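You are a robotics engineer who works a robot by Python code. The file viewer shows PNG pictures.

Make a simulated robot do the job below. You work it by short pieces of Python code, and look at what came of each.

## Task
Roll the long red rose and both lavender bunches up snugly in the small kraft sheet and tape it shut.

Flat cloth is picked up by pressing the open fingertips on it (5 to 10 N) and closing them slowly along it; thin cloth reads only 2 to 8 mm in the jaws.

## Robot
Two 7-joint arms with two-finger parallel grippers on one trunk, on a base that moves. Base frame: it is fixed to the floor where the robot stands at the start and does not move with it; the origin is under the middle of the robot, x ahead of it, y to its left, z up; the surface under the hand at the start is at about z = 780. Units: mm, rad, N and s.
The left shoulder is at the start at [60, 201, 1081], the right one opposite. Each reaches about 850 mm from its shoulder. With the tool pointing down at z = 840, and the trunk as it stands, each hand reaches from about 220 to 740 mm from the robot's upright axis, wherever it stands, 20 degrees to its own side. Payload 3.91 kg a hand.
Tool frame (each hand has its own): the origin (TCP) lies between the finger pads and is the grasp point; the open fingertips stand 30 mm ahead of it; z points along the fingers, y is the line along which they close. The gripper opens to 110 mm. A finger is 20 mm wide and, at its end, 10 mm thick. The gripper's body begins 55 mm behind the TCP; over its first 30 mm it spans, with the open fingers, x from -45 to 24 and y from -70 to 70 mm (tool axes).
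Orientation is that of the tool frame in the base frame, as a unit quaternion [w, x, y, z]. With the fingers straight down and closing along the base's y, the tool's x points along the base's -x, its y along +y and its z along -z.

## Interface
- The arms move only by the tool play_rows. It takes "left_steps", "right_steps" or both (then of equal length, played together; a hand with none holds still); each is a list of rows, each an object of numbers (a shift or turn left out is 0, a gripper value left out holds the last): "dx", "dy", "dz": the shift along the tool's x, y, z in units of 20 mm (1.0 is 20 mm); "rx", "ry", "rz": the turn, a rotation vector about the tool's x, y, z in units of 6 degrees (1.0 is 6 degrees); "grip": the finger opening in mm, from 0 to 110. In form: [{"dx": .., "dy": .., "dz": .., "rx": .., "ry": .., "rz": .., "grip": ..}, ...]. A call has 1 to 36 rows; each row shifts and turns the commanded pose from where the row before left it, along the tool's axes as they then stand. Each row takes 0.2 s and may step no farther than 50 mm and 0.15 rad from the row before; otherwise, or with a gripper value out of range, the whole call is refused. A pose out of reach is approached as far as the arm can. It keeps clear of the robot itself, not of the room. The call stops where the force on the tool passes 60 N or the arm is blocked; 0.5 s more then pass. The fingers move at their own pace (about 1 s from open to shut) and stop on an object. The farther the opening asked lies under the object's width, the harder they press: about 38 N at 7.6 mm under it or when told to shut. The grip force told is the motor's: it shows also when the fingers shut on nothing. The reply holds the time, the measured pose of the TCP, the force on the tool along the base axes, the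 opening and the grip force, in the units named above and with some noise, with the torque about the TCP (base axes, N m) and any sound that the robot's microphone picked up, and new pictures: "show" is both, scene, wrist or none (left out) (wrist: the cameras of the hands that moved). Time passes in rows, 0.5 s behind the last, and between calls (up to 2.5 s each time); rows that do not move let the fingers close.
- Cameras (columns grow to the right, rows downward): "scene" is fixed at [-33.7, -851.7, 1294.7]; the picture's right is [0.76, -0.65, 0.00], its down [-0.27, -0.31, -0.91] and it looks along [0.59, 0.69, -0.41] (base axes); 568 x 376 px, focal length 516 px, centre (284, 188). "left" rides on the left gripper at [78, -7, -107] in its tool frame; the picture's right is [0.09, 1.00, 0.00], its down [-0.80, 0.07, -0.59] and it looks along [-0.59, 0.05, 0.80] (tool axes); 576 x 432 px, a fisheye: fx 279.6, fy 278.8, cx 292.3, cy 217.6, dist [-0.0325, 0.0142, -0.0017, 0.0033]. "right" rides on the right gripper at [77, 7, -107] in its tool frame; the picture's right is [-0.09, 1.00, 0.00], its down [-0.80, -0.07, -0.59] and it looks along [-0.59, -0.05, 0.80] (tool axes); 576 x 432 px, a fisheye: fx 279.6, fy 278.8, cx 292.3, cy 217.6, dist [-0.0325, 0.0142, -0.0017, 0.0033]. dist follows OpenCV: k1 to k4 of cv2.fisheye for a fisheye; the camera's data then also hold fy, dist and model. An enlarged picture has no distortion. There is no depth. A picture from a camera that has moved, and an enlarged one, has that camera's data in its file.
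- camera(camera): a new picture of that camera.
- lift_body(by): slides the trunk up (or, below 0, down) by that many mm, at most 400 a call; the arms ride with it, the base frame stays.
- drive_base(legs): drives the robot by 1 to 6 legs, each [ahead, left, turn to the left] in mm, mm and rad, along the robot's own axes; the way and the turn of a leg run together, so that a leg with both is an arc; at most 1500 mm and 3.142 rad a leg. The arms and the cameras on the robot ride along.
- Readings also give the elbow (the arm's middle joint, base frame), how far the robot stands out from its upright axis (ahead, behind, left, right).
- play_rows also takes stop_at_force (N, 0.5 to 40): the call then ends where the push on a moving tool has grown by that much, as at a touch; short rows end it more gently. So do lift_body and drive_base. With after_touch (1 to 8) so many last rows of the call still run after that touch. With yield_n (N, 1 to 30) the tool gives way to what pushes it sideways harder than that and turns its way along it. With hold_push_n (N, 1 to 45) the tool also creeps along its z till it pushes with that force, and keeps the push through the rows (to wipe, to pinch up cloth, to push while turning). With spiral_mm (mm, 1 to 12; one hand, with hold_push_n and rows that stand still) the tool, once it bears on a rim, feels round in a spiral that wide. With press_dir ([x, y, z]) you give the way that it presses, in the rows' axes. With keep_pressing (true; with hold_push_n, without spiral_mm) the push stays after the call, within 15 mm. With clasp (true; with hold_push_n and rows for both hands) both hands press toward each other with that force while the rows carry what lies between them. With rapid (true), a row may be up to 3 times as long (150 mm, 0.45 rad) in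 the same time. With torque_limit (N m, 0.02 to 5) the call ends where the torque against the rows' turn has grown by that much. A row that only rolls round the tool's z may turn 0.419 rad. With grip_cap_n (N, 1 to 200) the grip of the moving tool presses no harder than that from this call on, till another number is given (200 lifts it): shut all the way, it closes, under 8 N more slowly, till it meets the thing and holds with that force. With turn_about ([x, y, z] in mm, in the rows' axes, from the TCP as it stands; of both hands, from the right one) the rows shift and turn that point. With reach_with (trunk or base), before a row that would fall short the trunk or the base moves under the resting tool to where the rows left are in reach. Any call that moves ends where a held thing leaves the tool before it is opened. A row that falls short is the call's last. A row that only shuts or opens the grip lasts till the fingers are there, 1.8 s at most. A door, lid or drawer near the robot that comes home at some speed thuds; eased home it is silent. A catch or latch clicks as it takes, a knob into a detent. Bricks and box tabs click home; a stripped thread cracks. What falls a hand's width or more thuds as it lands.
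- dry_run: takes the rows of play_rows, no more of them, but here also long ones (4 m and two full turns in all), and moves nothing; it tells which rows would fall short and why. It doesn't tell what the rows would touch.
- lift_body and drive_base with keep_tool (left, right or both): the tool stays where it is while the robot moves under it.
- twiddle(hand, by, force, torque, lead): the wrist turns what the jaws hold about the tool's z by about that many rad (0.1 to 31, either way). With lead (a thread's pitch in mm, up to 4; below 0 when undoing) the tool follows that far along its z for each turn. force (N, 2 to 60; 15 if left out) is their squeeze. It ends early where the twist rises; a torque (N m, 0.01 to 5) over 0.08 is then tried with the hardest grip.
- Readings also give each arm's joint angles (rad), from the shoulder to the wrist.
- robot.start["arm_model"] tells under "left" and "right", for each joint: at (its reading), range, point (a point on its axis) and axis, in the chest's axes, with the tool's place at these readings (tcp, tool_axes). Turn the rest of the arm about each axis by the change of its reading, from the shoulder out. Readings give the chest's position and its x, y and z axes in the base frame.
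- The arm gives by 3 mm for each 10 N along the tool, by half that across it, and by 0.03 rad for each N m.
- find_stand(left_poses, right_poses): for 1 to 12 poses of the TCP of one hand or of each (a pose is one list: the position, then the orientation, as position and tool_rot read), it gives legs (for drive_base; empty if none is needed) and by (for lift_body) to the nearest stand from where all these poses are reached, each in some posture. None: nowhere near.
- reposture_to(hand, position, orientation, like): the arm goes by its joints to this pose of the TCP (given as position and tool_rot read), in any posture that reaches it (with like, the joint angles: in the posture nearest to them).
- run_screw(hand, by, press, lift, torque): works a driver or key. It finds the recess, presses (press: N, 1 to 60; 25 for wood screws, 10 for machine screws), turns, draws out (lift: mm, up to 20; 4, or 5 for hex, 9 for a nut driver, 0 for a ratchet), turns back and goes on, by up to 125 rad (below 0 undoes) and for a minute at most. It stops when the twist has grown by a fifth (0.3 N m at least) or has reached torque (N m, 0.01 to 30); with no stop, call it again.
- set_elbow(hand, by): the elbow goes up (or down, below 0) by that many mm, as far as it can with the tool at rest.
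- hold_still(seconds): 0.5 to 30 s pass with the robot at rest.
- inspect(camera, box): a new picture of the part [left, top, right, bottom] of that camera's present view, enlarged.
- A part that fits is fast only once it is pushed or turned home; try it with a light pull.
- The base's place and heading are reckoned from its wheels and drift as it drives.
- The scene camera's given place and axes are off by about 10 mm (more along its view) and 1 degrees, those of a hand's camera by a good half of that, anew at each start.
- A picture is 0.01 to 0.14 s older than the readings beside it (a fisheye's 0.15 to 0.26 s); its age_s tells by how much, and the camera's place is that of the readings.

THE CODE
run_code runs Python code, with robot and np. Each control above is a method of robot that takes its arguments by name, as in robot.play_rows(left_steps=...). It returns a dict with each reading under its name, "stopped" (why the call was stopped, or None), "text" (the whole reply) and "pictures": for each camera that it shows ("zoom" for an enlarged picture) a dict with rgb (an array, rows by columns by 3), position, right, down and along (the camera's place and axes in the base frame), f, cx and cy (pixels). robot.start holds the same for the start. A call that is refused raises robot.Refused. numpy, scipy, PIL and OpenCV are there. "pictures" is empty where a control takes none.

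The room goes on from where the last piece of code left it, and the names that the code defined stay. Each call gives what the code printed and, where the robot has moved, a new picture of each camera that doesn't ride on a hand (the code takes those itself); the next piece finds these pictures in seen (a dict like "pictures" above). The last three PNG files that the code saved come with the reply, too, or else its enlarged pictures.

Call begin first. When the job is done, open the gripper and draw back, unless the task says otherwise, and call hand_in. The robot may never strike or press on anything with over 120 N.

Request:
begin()

```text
The code runs in /workdir/runs/start0.
time_s: 0.0
left_position: [377.3, -2.0, 1115.3]
left_tool_rot: [0.0, 0.0, 1.0, 0.0]
left_contact_force: [-0.1, 0.5, 0.1]
left_wrist_torque: [0.03, 0.01, 0.02]
left_opening: 109.8
left_gripper_force: 0.1
left_joint angles: [-0.782, 0.44, -0.096, 1.634, -0.236, 1.304, 0.78]
left_elbow: [163.1, 210.8, 1404.1]
right_position: [281.2, -430.0, 1128.1]
right_tool_rot: [0.0, -0.001, 1.0, 0.0]
right_contact_force: [-0.1, 0.6, 0.3]
right_wrist_torque: [0.01, -0.02, 0.01]
right_opening: 110.0
right_gripper_force: 0.1
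right_joint angles: [0.59, -0.169, 0.054, 1.796, -0.298, 1.342, -0.492]
right_elbow: [14.7, -286.2, 1406.5]
trunk travel left (down, up): [-525.0, 65.0]
robot x, y, heading: [-3.5, 2.0, -0.0]
stands out: [430.0, 287.0, 298.0, 500.0]
chest position: [1.8, -1.1, 1081.4]
chest axes: [[1.0, 0.0, -0.0011], [0.0, 1.0, 0.0008], [0.0011, -0.0008, 1.0]]
at 0 s; pictures: scene
```

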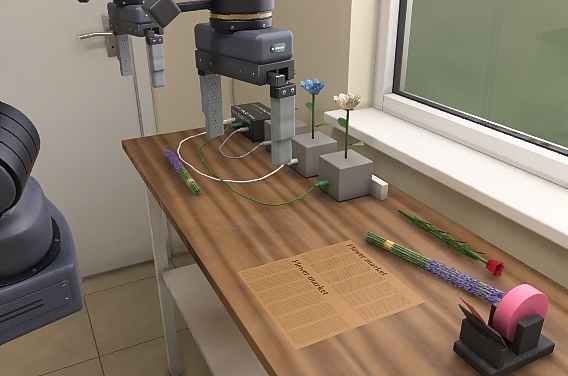

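```python
import numpy as np, cv2
from PIL import Image
print(robot.start.keys())
for k,v in robot.start.items():
    if k not in('pictures','text'): print(k,v)
def save(p,name,scale=1):
    im=Image.fromarray(p['rgb'])
    if scale!=1: im=im.resize((int(im.width*scale),int(im.height*scale)),Image.LANCZOS)
    im.save(name)
P={}
for c in ['scene','left','right']:
    r=robot.camera(camera=c)
    P[c]=r['pictures'][c]
    print({k:v for k,v in P[c].items() if k!='rgb'})
    save(P[c],c+'.png',2)
```

```text
dict_keys(['stopped', 'text', 'time_s', 'left_position', 'left_tool_rot', 'left_contact_force', 'left_wrist_torque', 'left_opening', 'left_gripper_force', 'left_joint angles', 'left_elbow', 'right_position', 'right_tool_rot', 'right_contact_force', 'right_wrist_torque', 'right_opening', 'right_gripper_force', 'right_joint angles', 'right_elbow', 'trunk travel left (down, up)', 'robot x, y, heading', 'stands out', 'chest position', 'chest axes', 'pictures', 'arm_model'])
stopped None
time_s 0.0
left_position [377.3, -2.0, 1115.3]
left_tool_rot [0.0, 0.0, 1.0, 0.0]
left_contact_force [-0.1, 0.5, 0.1]
left_wrist_torque [0.03, 0.01, 0.02]
left_opening 109.8
left_gripper_force 0.1
left_joint angles [-0.782, 0.44, -0.096, 1.634, -0.236, 1.304, 0.78]
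left_elbow [163.1, 210.8, 1404.1]
right_position [281.2, -430.0, 1128.1]
right_tool_rot [0.0, -0.001, 1.0, 0.0]
right_contact_force [-0.1, 0.6, 0.3]
right_wrist_torque [0.01, -0.02, 0.01]
right_opening 110.0
right_gripper_force 0.1
right_joint angles [0.59, -0.169, 0.054, 1.796, -0.298, 1.342, -0.492]
right_elbow [14.7, -286.2, 1406.5]
trunk travel left (down, up) [-525.0, 65.0]
robot x, y, heading [-3.5, 2.0, -0.0]
stands out [430.0, 287.0, 298.0, 500.0]
chest position [1.8, -1.1, 1081.4]
chest axes [[1.0, 0.0, -0.0011], [0.0, 1.0, 0.0008], [0.0011, -0.0008, 1.0]]
arm_model {'left': {'at': [-0.78226, 0.4407, -0.09547, 1.6331, -0.2351, 1.30446, 0.78016], 'range': [[-2.25147, 2.25147], [-1.46608, 2.05949], [-2.56563, 2.56563], [0.03491, 2.6529], [-2.86234, 2.86234], [-2.00713, 2.00713], [-3.00197, 3.00197]], 'point': [[59.0, 147.0, -151.0], [58.9, 202.3, 0.1], [89.4, 205.2, 96.8], [160.8, 211.9, 322.2], [229.3, 144.2, 296.1], [374.8, 0.1, 240.5], [374.9, 0.1, 170.5]], 'axis': [[-0.001, 0.3437, 0.9391], [0.7051, 0.6661, -0.243], [-0.3016, -0.0285, -0.953], [0.6407, 0.7342, -0.2247], [-0.686, 0.6788, 0.2621], [0.7034, 0.7108, 0.0001], [-0.001, 0.0008, 1.0]], 'slides': [False, False, False, False, False, False, False], 'tcp': [375.0, 0.0, 35.5], 'tool_axes': [[-1.0, 0.0, -0.001], [0.0, 1.0, -0.0008], [0.001, -0.0008, -1.0]]}, 'right': {'at': [0.58922, -0.1693, 0.05445, 1.79577, -0.2981, 1.34129, -0.49183], 'range': [[-2.25147, 2.25147], [-1.46608, 2.05949], [-2.56563, 2.56563], [0.03491, 2.6529], [-2.86234, 2.86234], [-2.00713, 2.00713], [-3.00197, 3.00197]], 'point': [[59.0, -145.4, -150.8], [58.9, -200.5, 0.5], [44.5, -225.8, 97.6], [11.2, -284.8, 324.3], [96.9, -330.7, 301.7], [279.1, -428.3, 253.8], [279.1, -428.3, 183.8]], 'axis': [[0.001, 0.3421, -0.9397], [0.5554, 0.7812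, 0.285], [-0.1411, -0.2493, 0.9581], [0.51, 0.8112, 0.2861], [0.8587, -0.46, -0.2261], [0.4723, 0.8815, 0.0], [0.0012, -0.0006, -1.0]], 'slides': [False, False, False, False, False, False, False], 'tcp': [279.3, -428.4, 48.8], 'tool_axes': [[-1.0, 0.0001, -0.0012], [0.0001, 1.0, -0.0006], [0.0012, -0.0006, -1.0]]}}
{'position': array([ -33.7, -851.7, 1294.7]), 'right': array([ 0.757 , -0.6534,  0.    ]), 'down': array([-0.2701, -0.313 , -0.9105]), 'along': array([ 0.5949,  0.6893, -0.4134]), 'f': 516.5, 'cx': 284.0, 'cy': 188.0, 'age_s': 0.093}
{'position': array([ 298.2,   -8.1, 1221.9]), 'right': array([-8.740e-02,  9.961e-01,  6.000e-04]), 'down': array([0.8028, 0.0701, 0.5921]), 'along': array([ 0.5899,  0.0522, -0.8058]), 'f': 279.6, 'cx': 292.3, 'cy': 217.6, 'fy': 278.8, 'dist': array([-0.0325,  0.0142, -0.0017,  0.0033]), 'model': 'fisheye', 'age_s': 0.249}
{'position': array([ 205.4, -423. , 1235.8]), 'right': array([0.0887, 0.996 , 0.0014]), 'down': array([ 0.8016, -0.0721,  0.5935]), 'along': array([ 0.5913, -0.0516, -0.8048]), 'f': 279.6, 'cx': 292.3, 'cy': 217.6, 'fy': 278.8, 'dist': array([-0.0325,  0.0142, -0.0017,  0.0033]), 'model': 'fisheye', 'age_s': 0.21}
at 0 s; pictures: scene.png, left.png, right.png
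```

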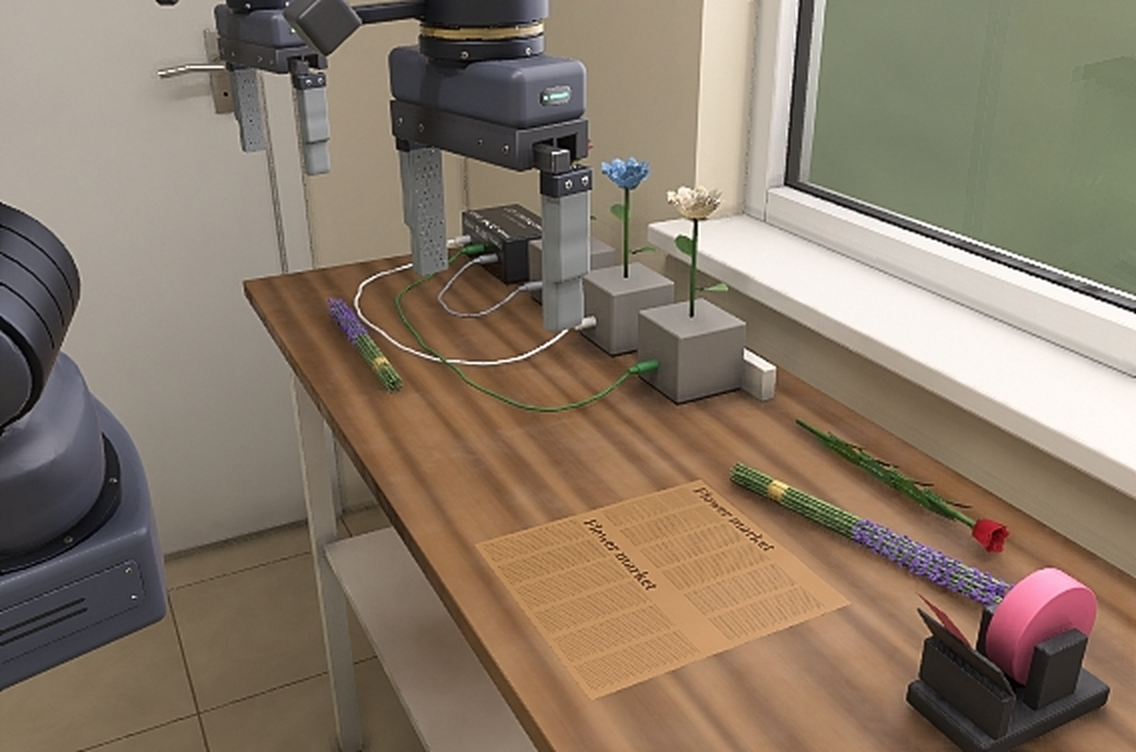

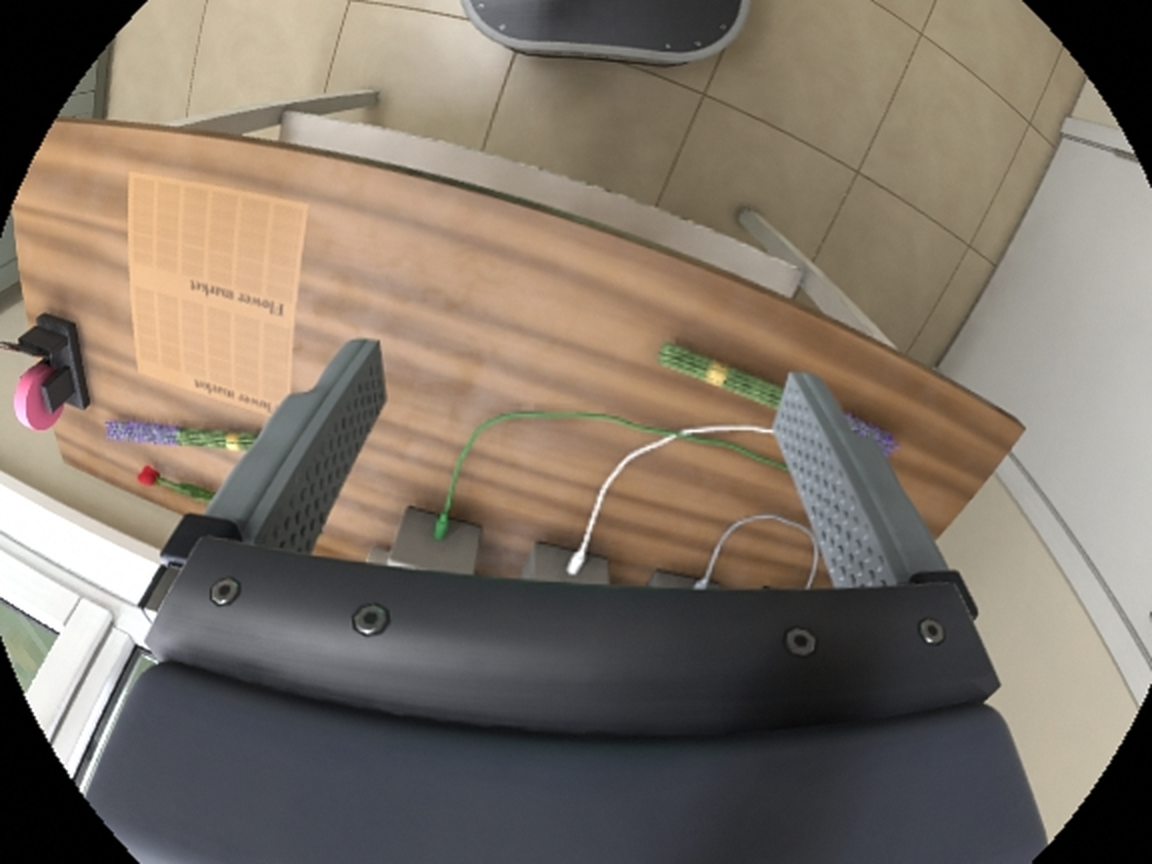

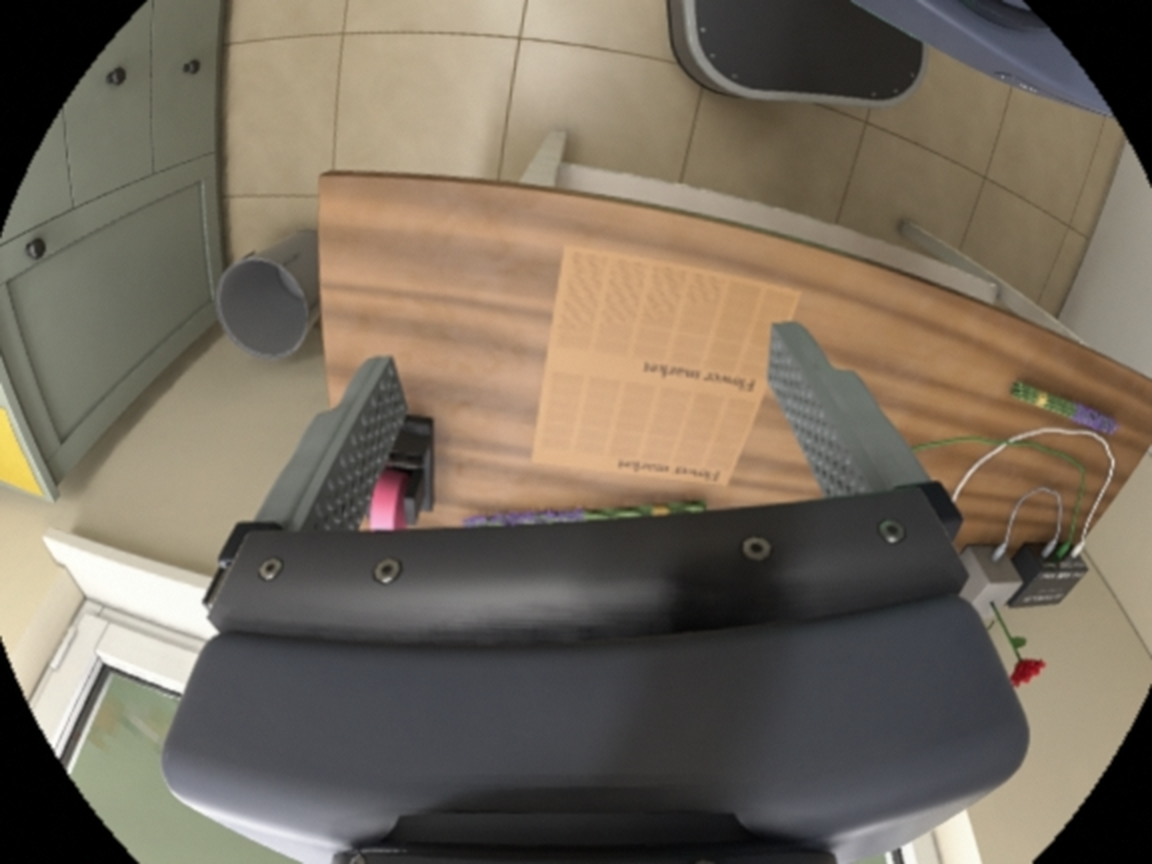

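```python
from scipy.spatial.transform import Rotation as Rot
def proj(p,X):
    X=np.asarray(X,float); d=X-p['position']
    x=d@p['right']; y=d@p['down']; z=d@p['along']
    if p.get('model')=='fisheye':
        r=np.hypot(x,y); th=np.arctan2(r,z); k=p['dist']
        td=th*(1+k[0]*th**2+k[1]*th**4+k[2]*th**6+k[3]*th**8)
        s=td/np.maximum(r,1e-9)
        return np.stack([p['cx']+p['f']*x*s,p['cy']+p.get('fy',p['f'])*y*s],-1)
    zz=np.where(z>1e-6,z,1e-6)
    return np.stack([p['cx']+p['f']*x/zz,p['cy']+p.get('fy',p['f'])*y/zz],-1)
def ray(p,u,v):
    a=(u-p['cx'])/p['f']; b=(v-p['cy'])/p.get('fy',p['f'])
    if p.get('model')=='fisheye':
        td=np.hypot(a,b); k=p['dist']; th=td
        for _ in range(20):
            f=th*(1+k[0]*th**2+k[1]*th**4+k[2]*th**6+k[3]*th**8)-td
            df=1+3*k[0]*th**2+5*k[1]*th**4+7*k[2]*th**6+9*k[3]*th**8
            th-=f/df
        s=np.sin(th)/max(td,1e-9)
        d=p['right']*a*s+p['down']*b*s+p['along']*np.cos(th)
    else: d=p['right']*a+p['down']*b+p['along']
    return d/np.linalg.norm(d)
def hit(p,u,v,z=780):
    d=ray(p,u,v); t=(z-p['position'][2])/d[2]; return p['position']+t*d
def tri(obs):
    A=np.zeros((3,3));b=np.zeros(3)
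    for p,u,v in obs:
        d=ray(p,u,v);M=np.eye(3)-np.outer(d,d);A+=M;b+=M@p['position']
    X=np.linalg.solve(A,b)
    return X,[float(np.linalg.norm(np.cross(X-p['position'],ray(p,u,v)))) for p,u,v in obs]
def ortho(p,x0,x1,y0,y1,z=780,s=1.0,grid=50,name=None):
    # picture: up = +x, left = +y
    xs=x1-np.arange(int((x1-x0)*s))/s; ys=y1-np.arange(int((y1-y0)*s))/s
    X,Y=np.meshgrid(xs,ys,indexing='ij')
    uv=proj(p,np.stack([X,Y,np.full_like(X,z)],-1)).astype(np.float32)
    im=cv2.remap(p['rgb'],uv[...,0],uv[...,1],cv2.INTER_CUBIC)
    im=np.ascontiguousarray(im)
    if grid:
        ov=im.copy()
        for x in range(int(np.ceil(x0/grid))*grid,int(x1),grid):
            r=int(round((x1-x)*s)); cv2.line(ov,(0,r),(im.shape[1],r),(255,255,255),1)
        for y in range(int(np.ceil(y0/grid))*grid,int(y1),grid):
            c=int(round((y1-y)*s)); cv2.line(ov,(c,0),(c,im.shape[0]),(255,255,255),1)
        im=cv2.addWeighted(ov,0.3,im,0.7,0)
        for x in range(int(np.ceil(x0/grid))*grid,int(x1),grid):
            cv2.putText(im,str(x),(2,int((x1-x)*s)-2),0,0.4,(255,255,0),1)
        for y in range(int(np.ceil(y0/grid))*grid,int(y1),grid):
            cv2.putText(im,str(y),(int((y1-y)*s)+2,12),0,0.4,(255,255,0),1)
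    if name: Image.fromarray(im).save(name)
    return im
ortho(P['scene'],150,800,-800,500,s=1,name='o1.png')
ortho(P['right'],150,800,-800,500,s=1,name='o2.png')
r=robot.inspect(camera='scene',box=[430,260,568,376]); save(r['pictures']['zoom'],'z.png',1.5)
print(r['text'])
```

```text
3.24 times; it has an f, cx and cy of its own
at 0 s; pictures: o1.png, o2.png, z.png
```

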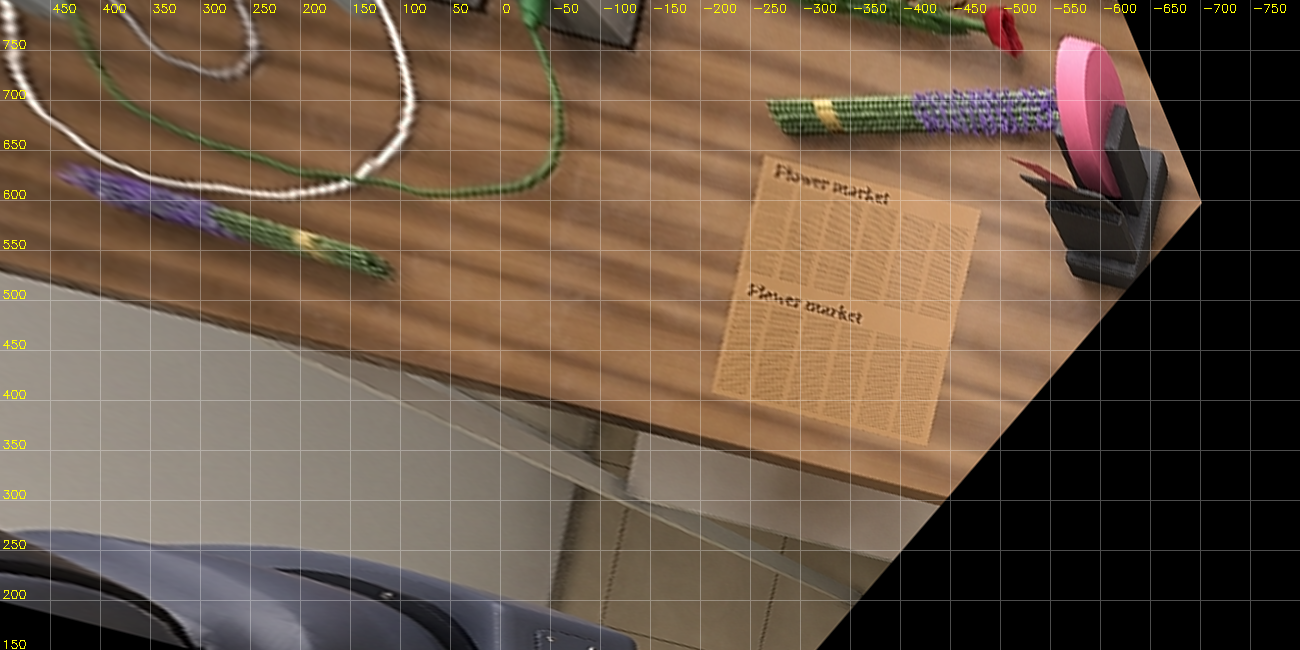

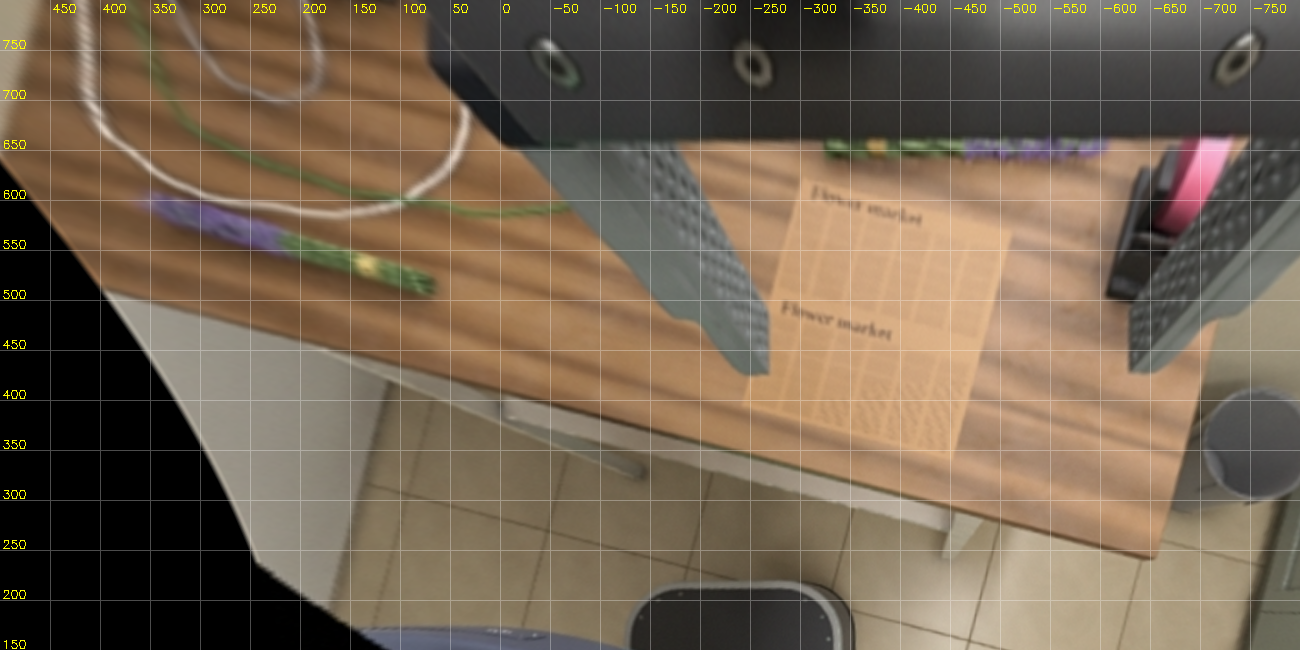

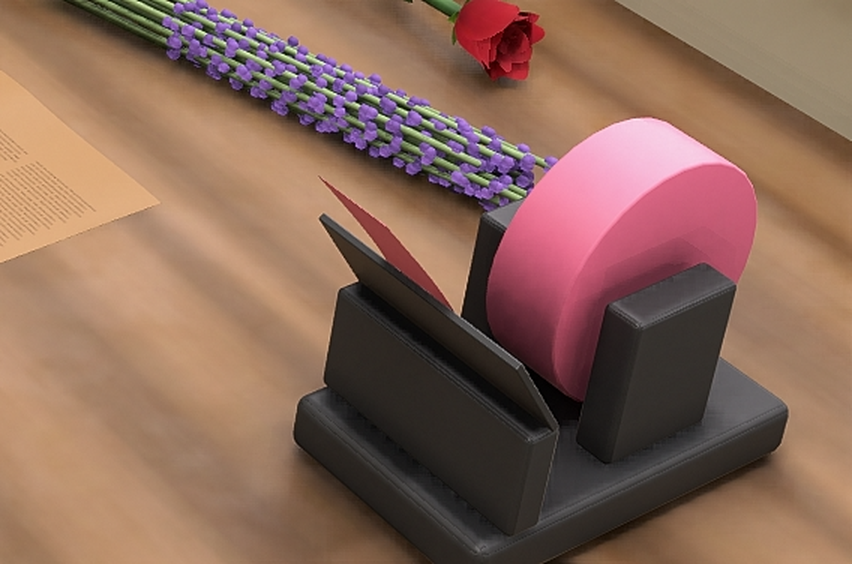

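```python
def q2R(q): return Rot.from_quat([q[1],q[2],q[3],q[0]]).as_matrix()
def R2q(R):
    x,y,z,w=Rot.from_matrix(R).as_quat(); return [float(w),float(x),float(y),float(z)]
LAST=dict(robot.start)
def upd(r):
    for k,v in r.items():
        if k not in('pictures',): LAST[k]=v
    return r
def pose(h): return np.array(LAST[h+'_position'],float),q2R(LAST[h+'_tool_rot'])
def Rz(a): return Rot.from_euler('z',a,degrees=True).as_matrix()
def Rv(ax,a): ax=np.array(ax,float); return Rot.from_rotvec(ax/np.linalg.norm(ax)*np.radians(a)).as_matrix()
RD=np.diag([-1.,1,-1])
def mkrows(p0,R0,wps,step=30,rstep=0.12):
    # wps: list of (p,R,grip or None,n or None)
    rows=[];p=np.array(p0,float);R=R0.copy()
    for w in wps:
        p1=np.array(w[0],float) if w[0] is not None else p.copy(); R1=w[1] if len(w)>1 and w[1] is not None else R.copy()
        g=w[2] if len(w)>2 else None; n=w[3] if len(w)>3 else None
        rv=Rot.from_matrix(R.T@R1).as_rotvec()
        if n is None: n=max(1,int(np.ceil(max(np.linalg.norm(p1-p)/step,np.linalg.norm(rv)/rstep))))
        dp=(p1-p)/n; dr=rv/n; dR=Rot.from_rotvec(dr).as_matrix()
        for i in range(n):
            d=R.T@dp/20; e=np.degrees(dr)/6
            row=dict(dx=float(d[0]),dy=float(d[1]),dz=float(d[2]),rx=float(e[0]),ry=float(e[1]),rz=float(e[2]))
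            if g is not None: row['grip']=float(g)
            rows.append(row); R=R@dR
        p=p1
    return rows
def rep(r,hs=('left','right')):
    s='t=%.1f stop=%s'%(r.get('time_s',-1),r['stopped'])
    for h in hs:
        s+='\n %s p=%s F=%s op=%s gf=%s'%(h,LAST[h+'_position'],LAST[h+'_contact_force'],LAST[h+'_opening'],LAST[h+'_gripper_force'])
    for k in r:
        if 'sound' in k or 'hear' in k or 'micro' in k: s+='\n %s: %s'%(k,r[k])
    print(s)
def dry(h,wps,**kw):
    p,R=pose(h); rows=mkrows(p,R,wps,step=200,rstep=0.5)
    r=robot.dry_run(**{h+'_steps':rows}); print(r['text']); return r
def zoom(c,box,name,scale=1.0):
    r=robot.inspect(camera=c,box=[int(b) for b in box]); p=r['pictures']['zoom']
    if name: save(p,name,scale)
    return p
def cam(c,name=None,scale=2):
    r=robot.camera(camera=c); p=r['pictures'][c]
    if name: save(p,name,scale)
    return p
zoom('scene',[350,190,520,310],'z1.png',1.6)
zoom('scene',[225,225,435,365],'z2.png',1.6)
zoom('left',[120,0,440,200],'z3.png',1.6)
```

```text
at 0 s; pictures: z1.png, z2.png, z3.png
```

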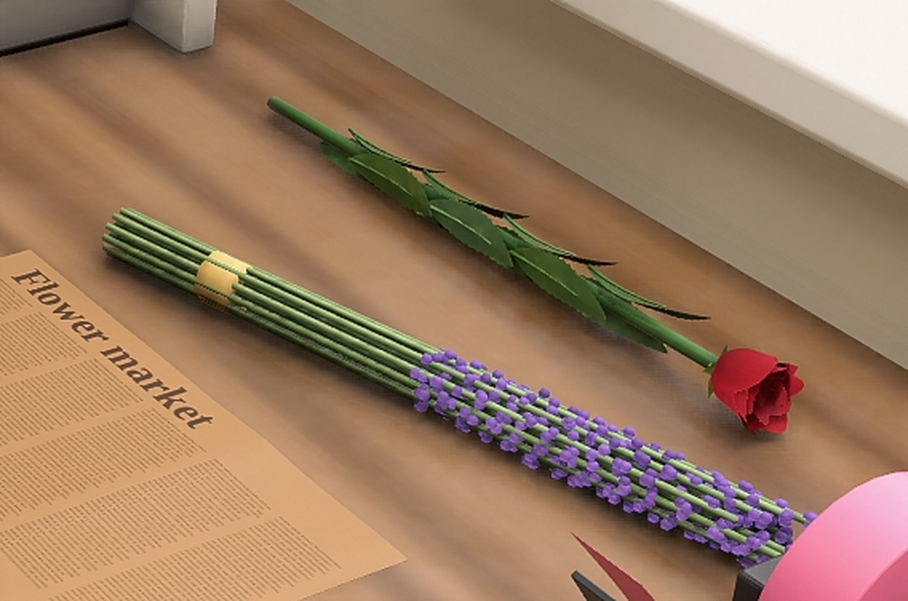

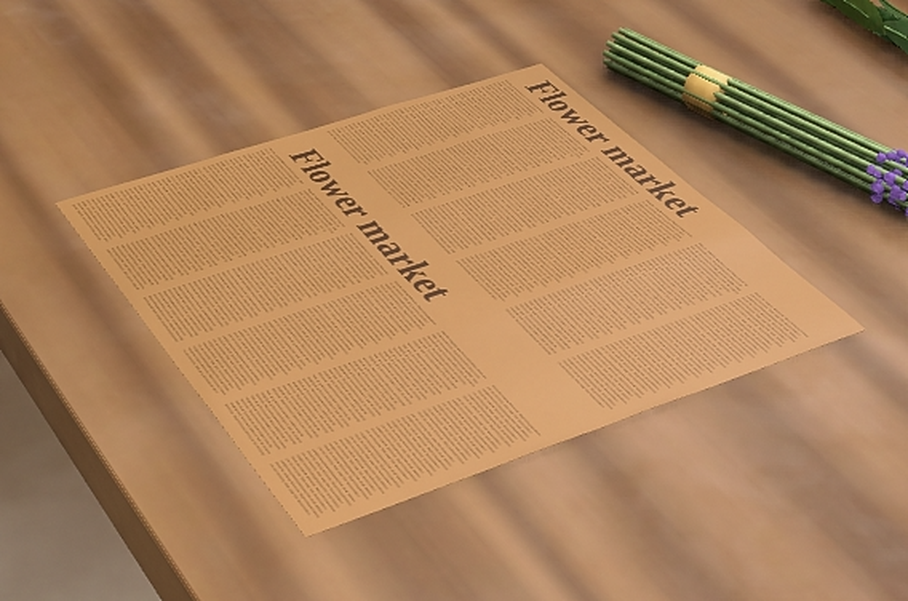

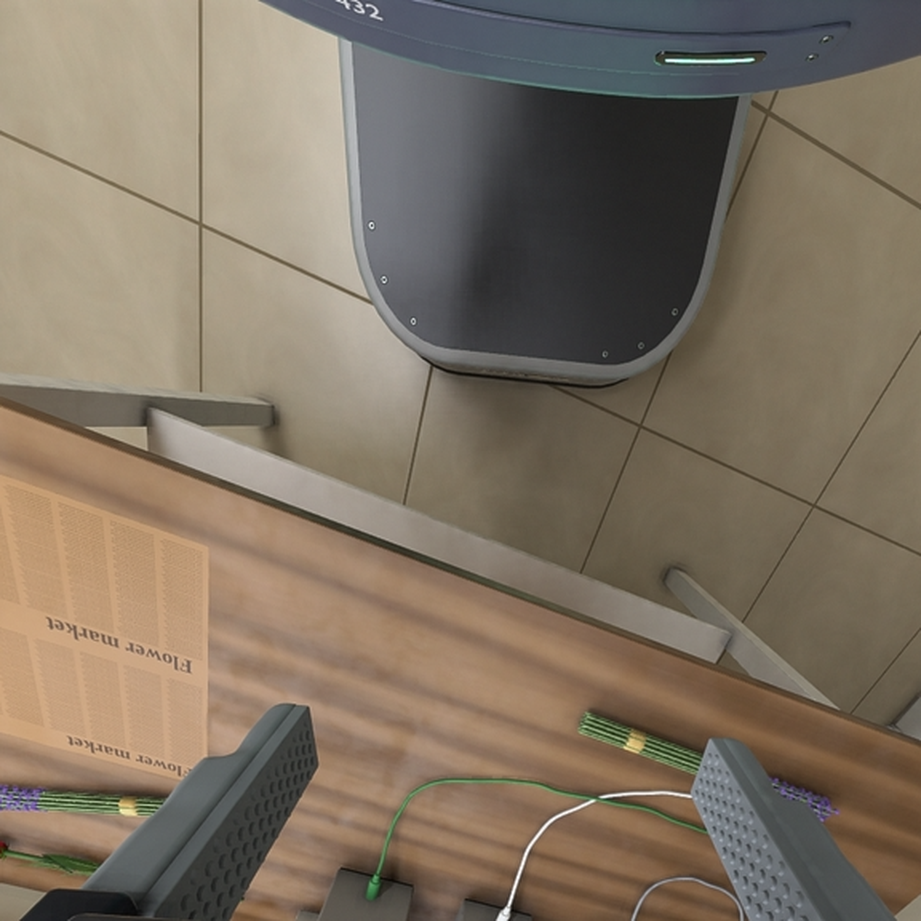

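```python
def play(**kw):
    r=upd(robot.play_rows(**kw)); return r
def go(h,wps,step=30,rstep=0.12,quiet=False,**kw):
    p,R=pose(h); rows=mkrows(p,R,wps,step,rstep)
    for i in range(0,len(rows),36):
        r=play(**{h+'_steps':rows[i:i+36]},**kw)
        if r['stopped']: break
    if not quiet: rep(r,(h,))
    return r
YAW=-14.3
RT=Rz(YAW)@RD
r=go('right',[([450,-400,1050],RT)])
print(r['text'])
A1=zoom('right',[130,60,450,290],'a1.png',1.5)
A1f=cam('right','a1f.png')
```

```text
t=2.5 stop=None
 right p=[449.4, -399.9, 1051.4] F=[0.0, 0.1, 1.1] op=110.0 gf=0.0
time_s: 2.5
left_position: [377.1, -1.9, 1115.1]
left_tool_rot: [0.0, 0.0, 1.0, 0.001]
left_contact_force: [-0.3, -0.8, -0.5]
left_wrist_torque: [0.01, 0.02, 0.0]
left_opening: 109.8
left_gripper_force: 0.0
left_joint angles: [-0.784, 0.44, -0.096, 1.635, -0.236, 1.306, 0.782]
left_elbow: [163.1, 210.8, 1404.1]
right_position: [449.4, -399.9, 1051.4]
right_tool_rot: [-0.003, 0.124, 0.992, 0.001]
right_contact_force: [0.0, 0.1, 1.1]
right_wrist_torque: [-0.01, -0.06, 0.01]
right_opening: 110.0
right_gripper_force: 0.0
right_joint angles: [0.424, 0.328, 0.147, 1.527, -0.408, 1.216, 0.091]
right_elbow: [158.6, -351.7, 1367.3]
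right joints allow a turn about the tool's z of: [3.142, -3.316]
trunk travel left (down, up): [-525.0, 65.0]
robot x, y, heading: [-3.5, 2.0, -0.0]
stands out: [497.0, 287.0, 298.0, 471.0]
chest position: [0.5, -0.7, 1080.8]
chest axes: [[1.0, 0.0, -0.0015], [0.0, 1.0, 0.0009], [0.0015, -0.0009, 1.0]]
at 2 s; pictures: scene, a1.png, a1f.png
```

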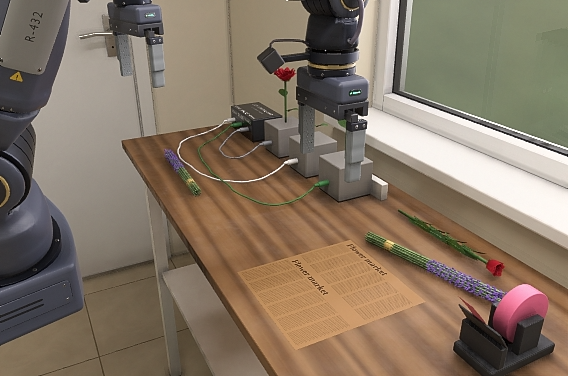

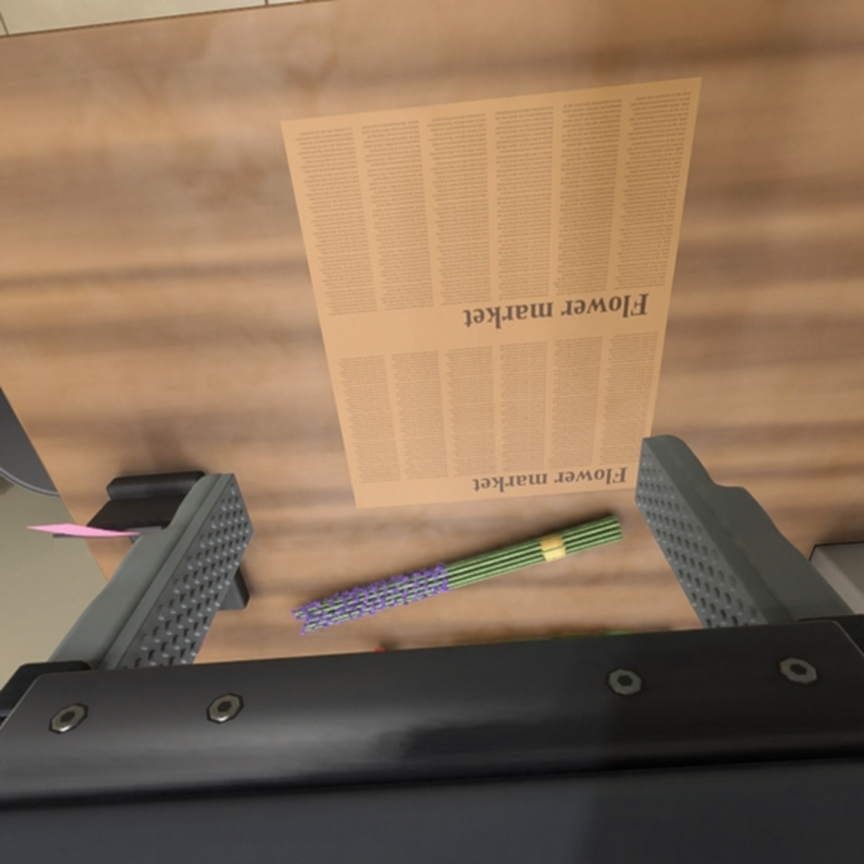

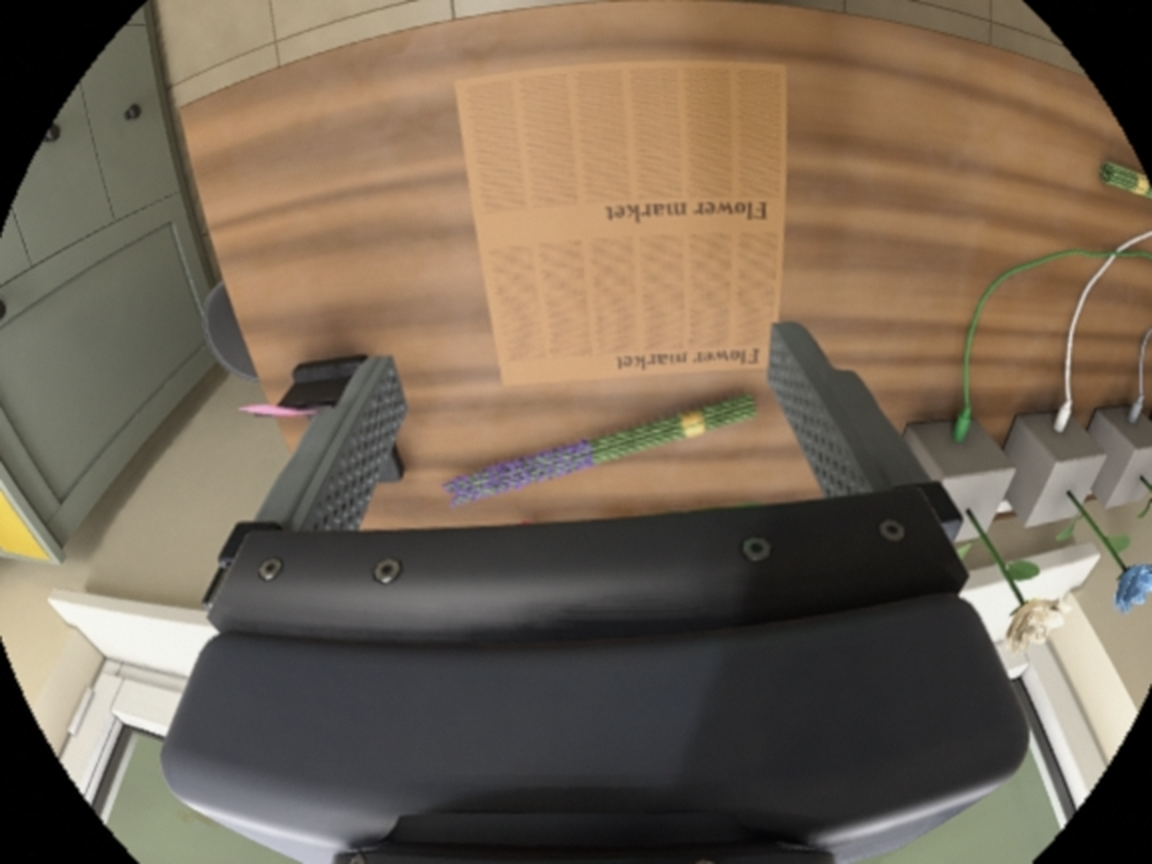

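```python
def tag(p,h):
    p['hand']=h; p['tp'],p['tR']=pose(h); return p
tag(A1,'right');tag(A1f,'right')
r=go('right',[([500,-610,1030],RT)])
A2=tag(zoom('right',[190,80,390,280],'a2.png',1.6),'right')
A2f=tag(cam('right','a2f.png'),'right')
```

```text
t=4.6 stop=None
 right p=[499.5, -611.1, 1029.1] F=[0.1, -0.1, 0.2] op=110.0 gf=0.0
at 5 s; pictures: scene, a2.png, a2f.png
```

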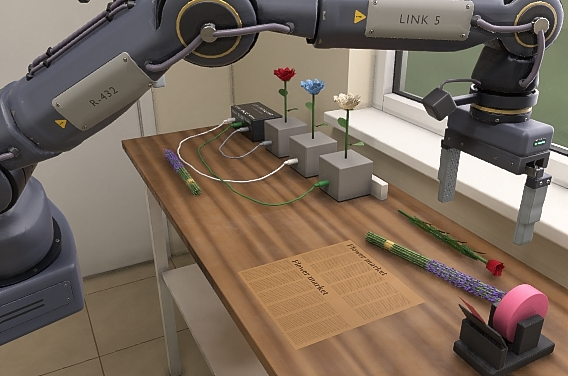

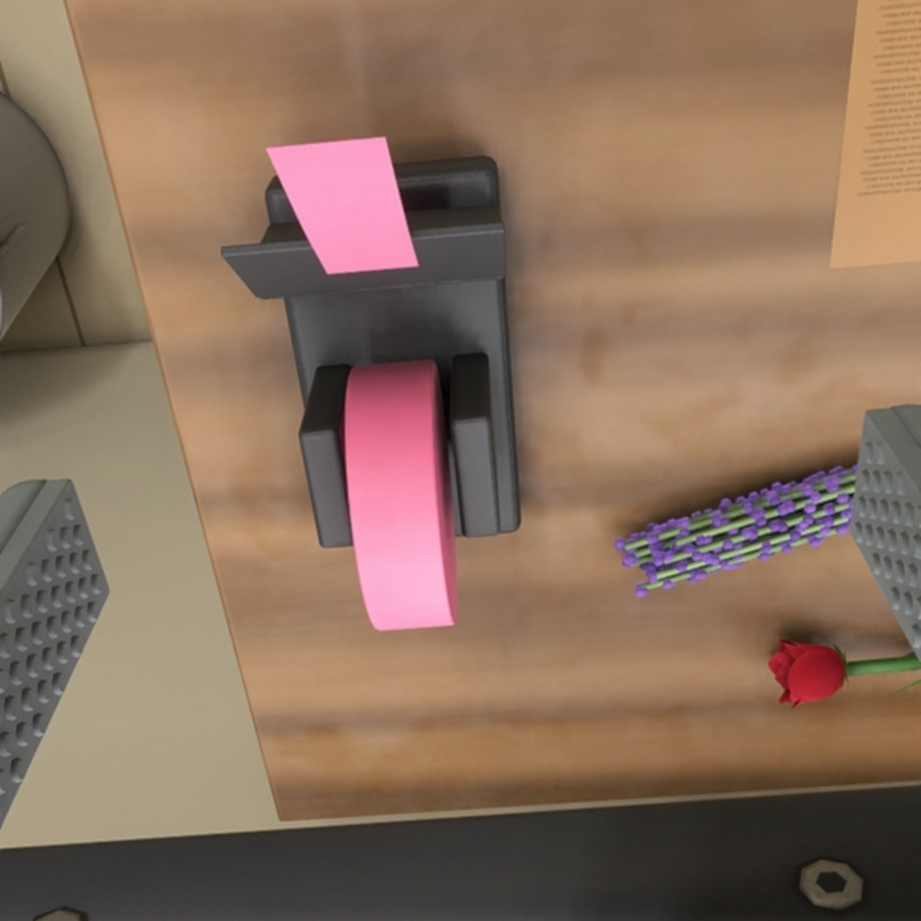

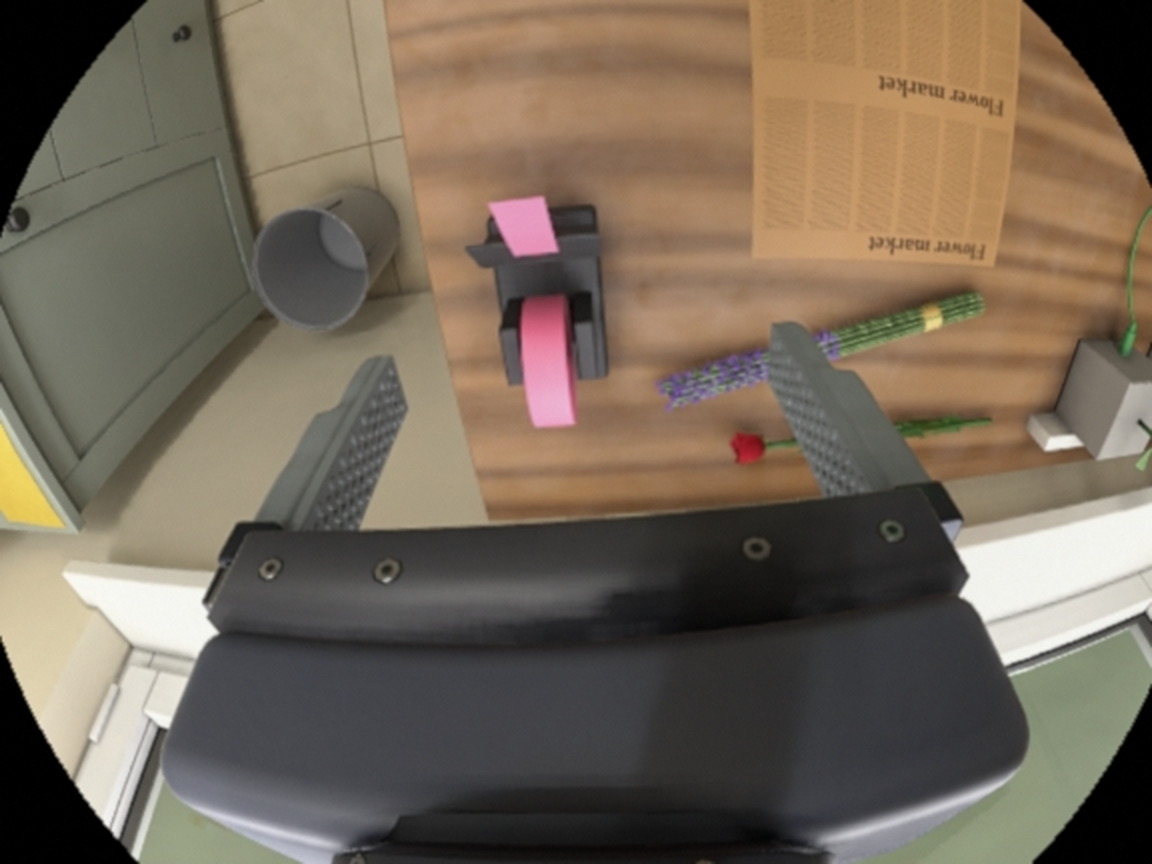

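```python
V=[]
def view(h,box=(130,40,450,280),name=None,sc=1.5):
    robot.hold_still(seconds=0.5) if False else None
    z=tag(zoom(h,box,name,sc),h); return z
r=go('right',[([500,-520,1000],Rz(YAW-80)@RD)])
A3=view('right',(190,80,390,280),'a3.png',1.6); A3f=tag(cam('right','a3f.png'),'right')
```

```text
t=7.3 stop=None
 right p=[500.3, -519.1, 1001.1] F=[0.3, 0.5, -0.4] op=110.0 gf=0.0
at 7 s; pictures: scene, a3.png, a3f.png
```

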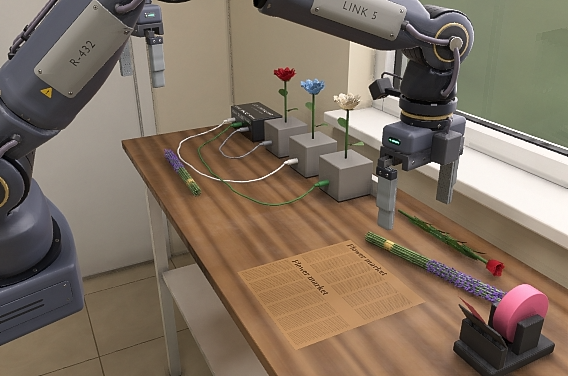

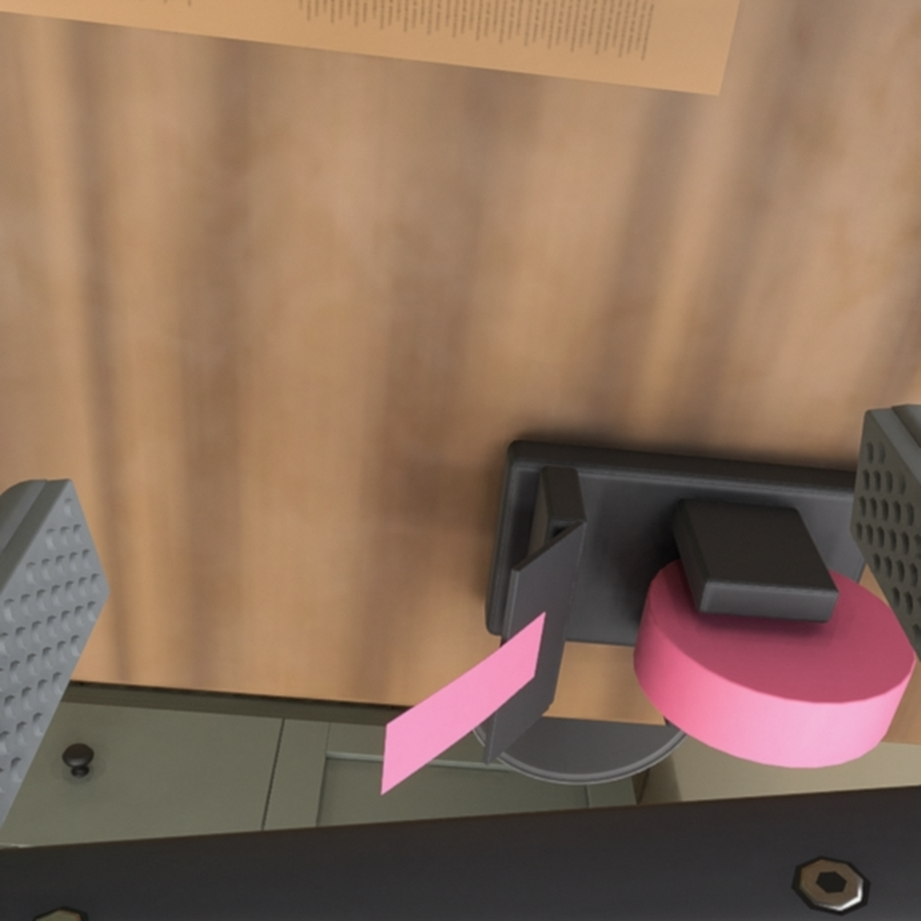

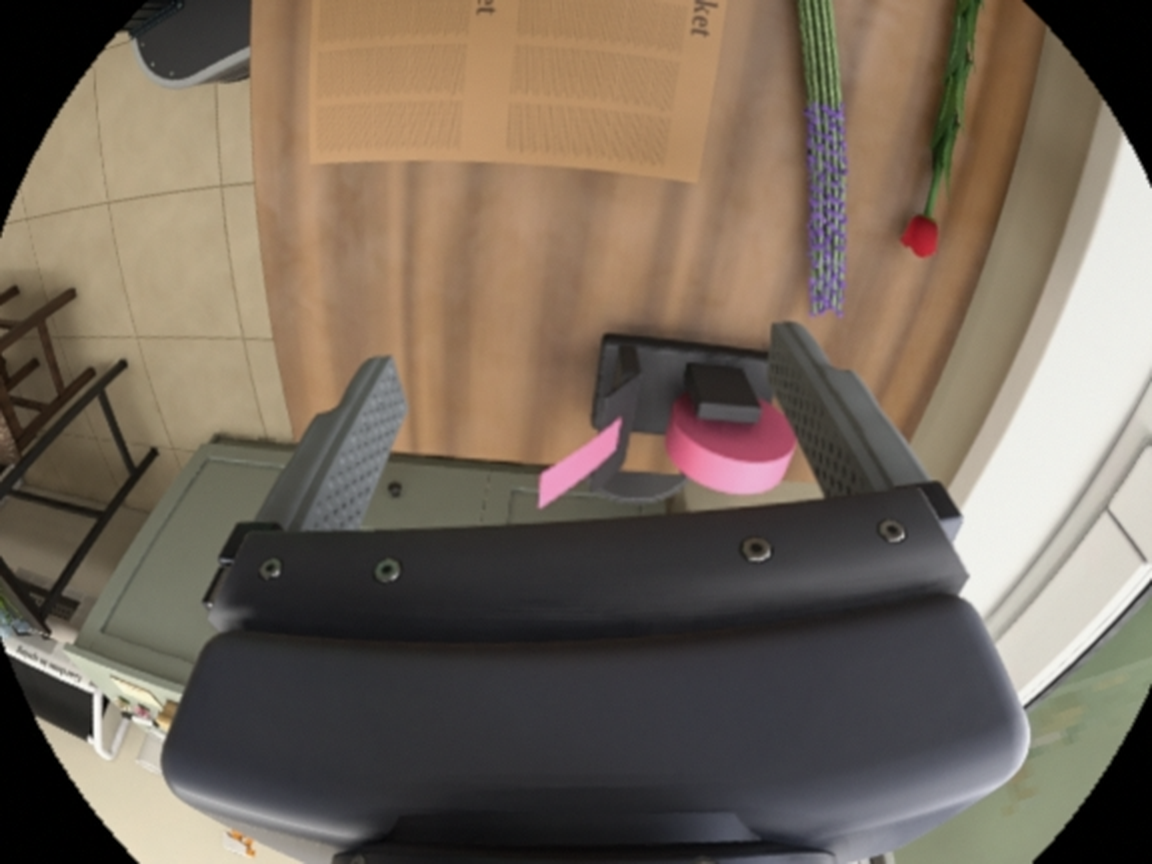

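```python
def px(u,v,sc): return (u+0.5)/sc-0.5,(v+0.5)/sc-0.5
c2=[(267,148),(386,137),(418,266),(328,274)]
c3=[(381,795),(386,723),(545,612),(536,677)]
TP=[]
for a,b in zip(c2,c3):
    X,e=tri([(A2,*px(*a,1.6)),(A3,*px(*b,1.6))]); print(X.round(1),np.round(e,1)); TP.append(X)
TP=np.array(TP); print(np.linalg.norm(TP-np.roll(TP,1,0),axis=1))
CV=[A1]
for p,yaw,tilt in [([490,-420,1020],-80,0),([470,-350,1020],-20,0),([500,-340,1020],50,0),([480,-370,1000],0,15)]:
    R=Rz(YAW+yaw)@RD@Rv([0,1,0],-tilt)
    r=go('right',[(p,R)]); upd(robot.hold_still(seconds=0.5))
    CV.append(view('right',(110,0,470,270)))
ims=[ortho(v,320,660,-560,-200,s=1.2,grid=0) for v in CV]
Image.fromarray(np.vstack([np.hstack(ims[:3]),np.hstack(ims[3:]+[ims[0]*0])])).save('o.png')
```

```text
[ 459.2 -639.8  898.5] [3. 3.]
[ 465.4 -616.7  897.4] [2.9 2.9]
[ 506.9 -628.2  843.1] [2.7 2.7]
[ 501.  -651.2  843.4] [2.7 2.7]
[70.07706344 23.914974   69.21492609 23.83476005]
t=8.7 stop=None
 right p=[489.0, -420.4, 1020.8] F=[1.0, -0.4, 0.9] op=110.0 gf=0.0
t=11.3 stop=None
 right p=[470.0, -349.5, 1017.7] F=[-0.3, -0.2, -0.4] op=110.0 gf=0.2
t=14.4 stop=None
 right p=[500.8, -338.7, 1019.9] F=[-0.5, -0.5, 0.0] op=110.0 gf=0.0
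t=16.9 stop=None
 right p=[480.5, -370.7, 999.7] F=[-0.1, 0.5, -0.5] op=110.0 gf=0.1
at 17 s; pictures: scene, o.png
```

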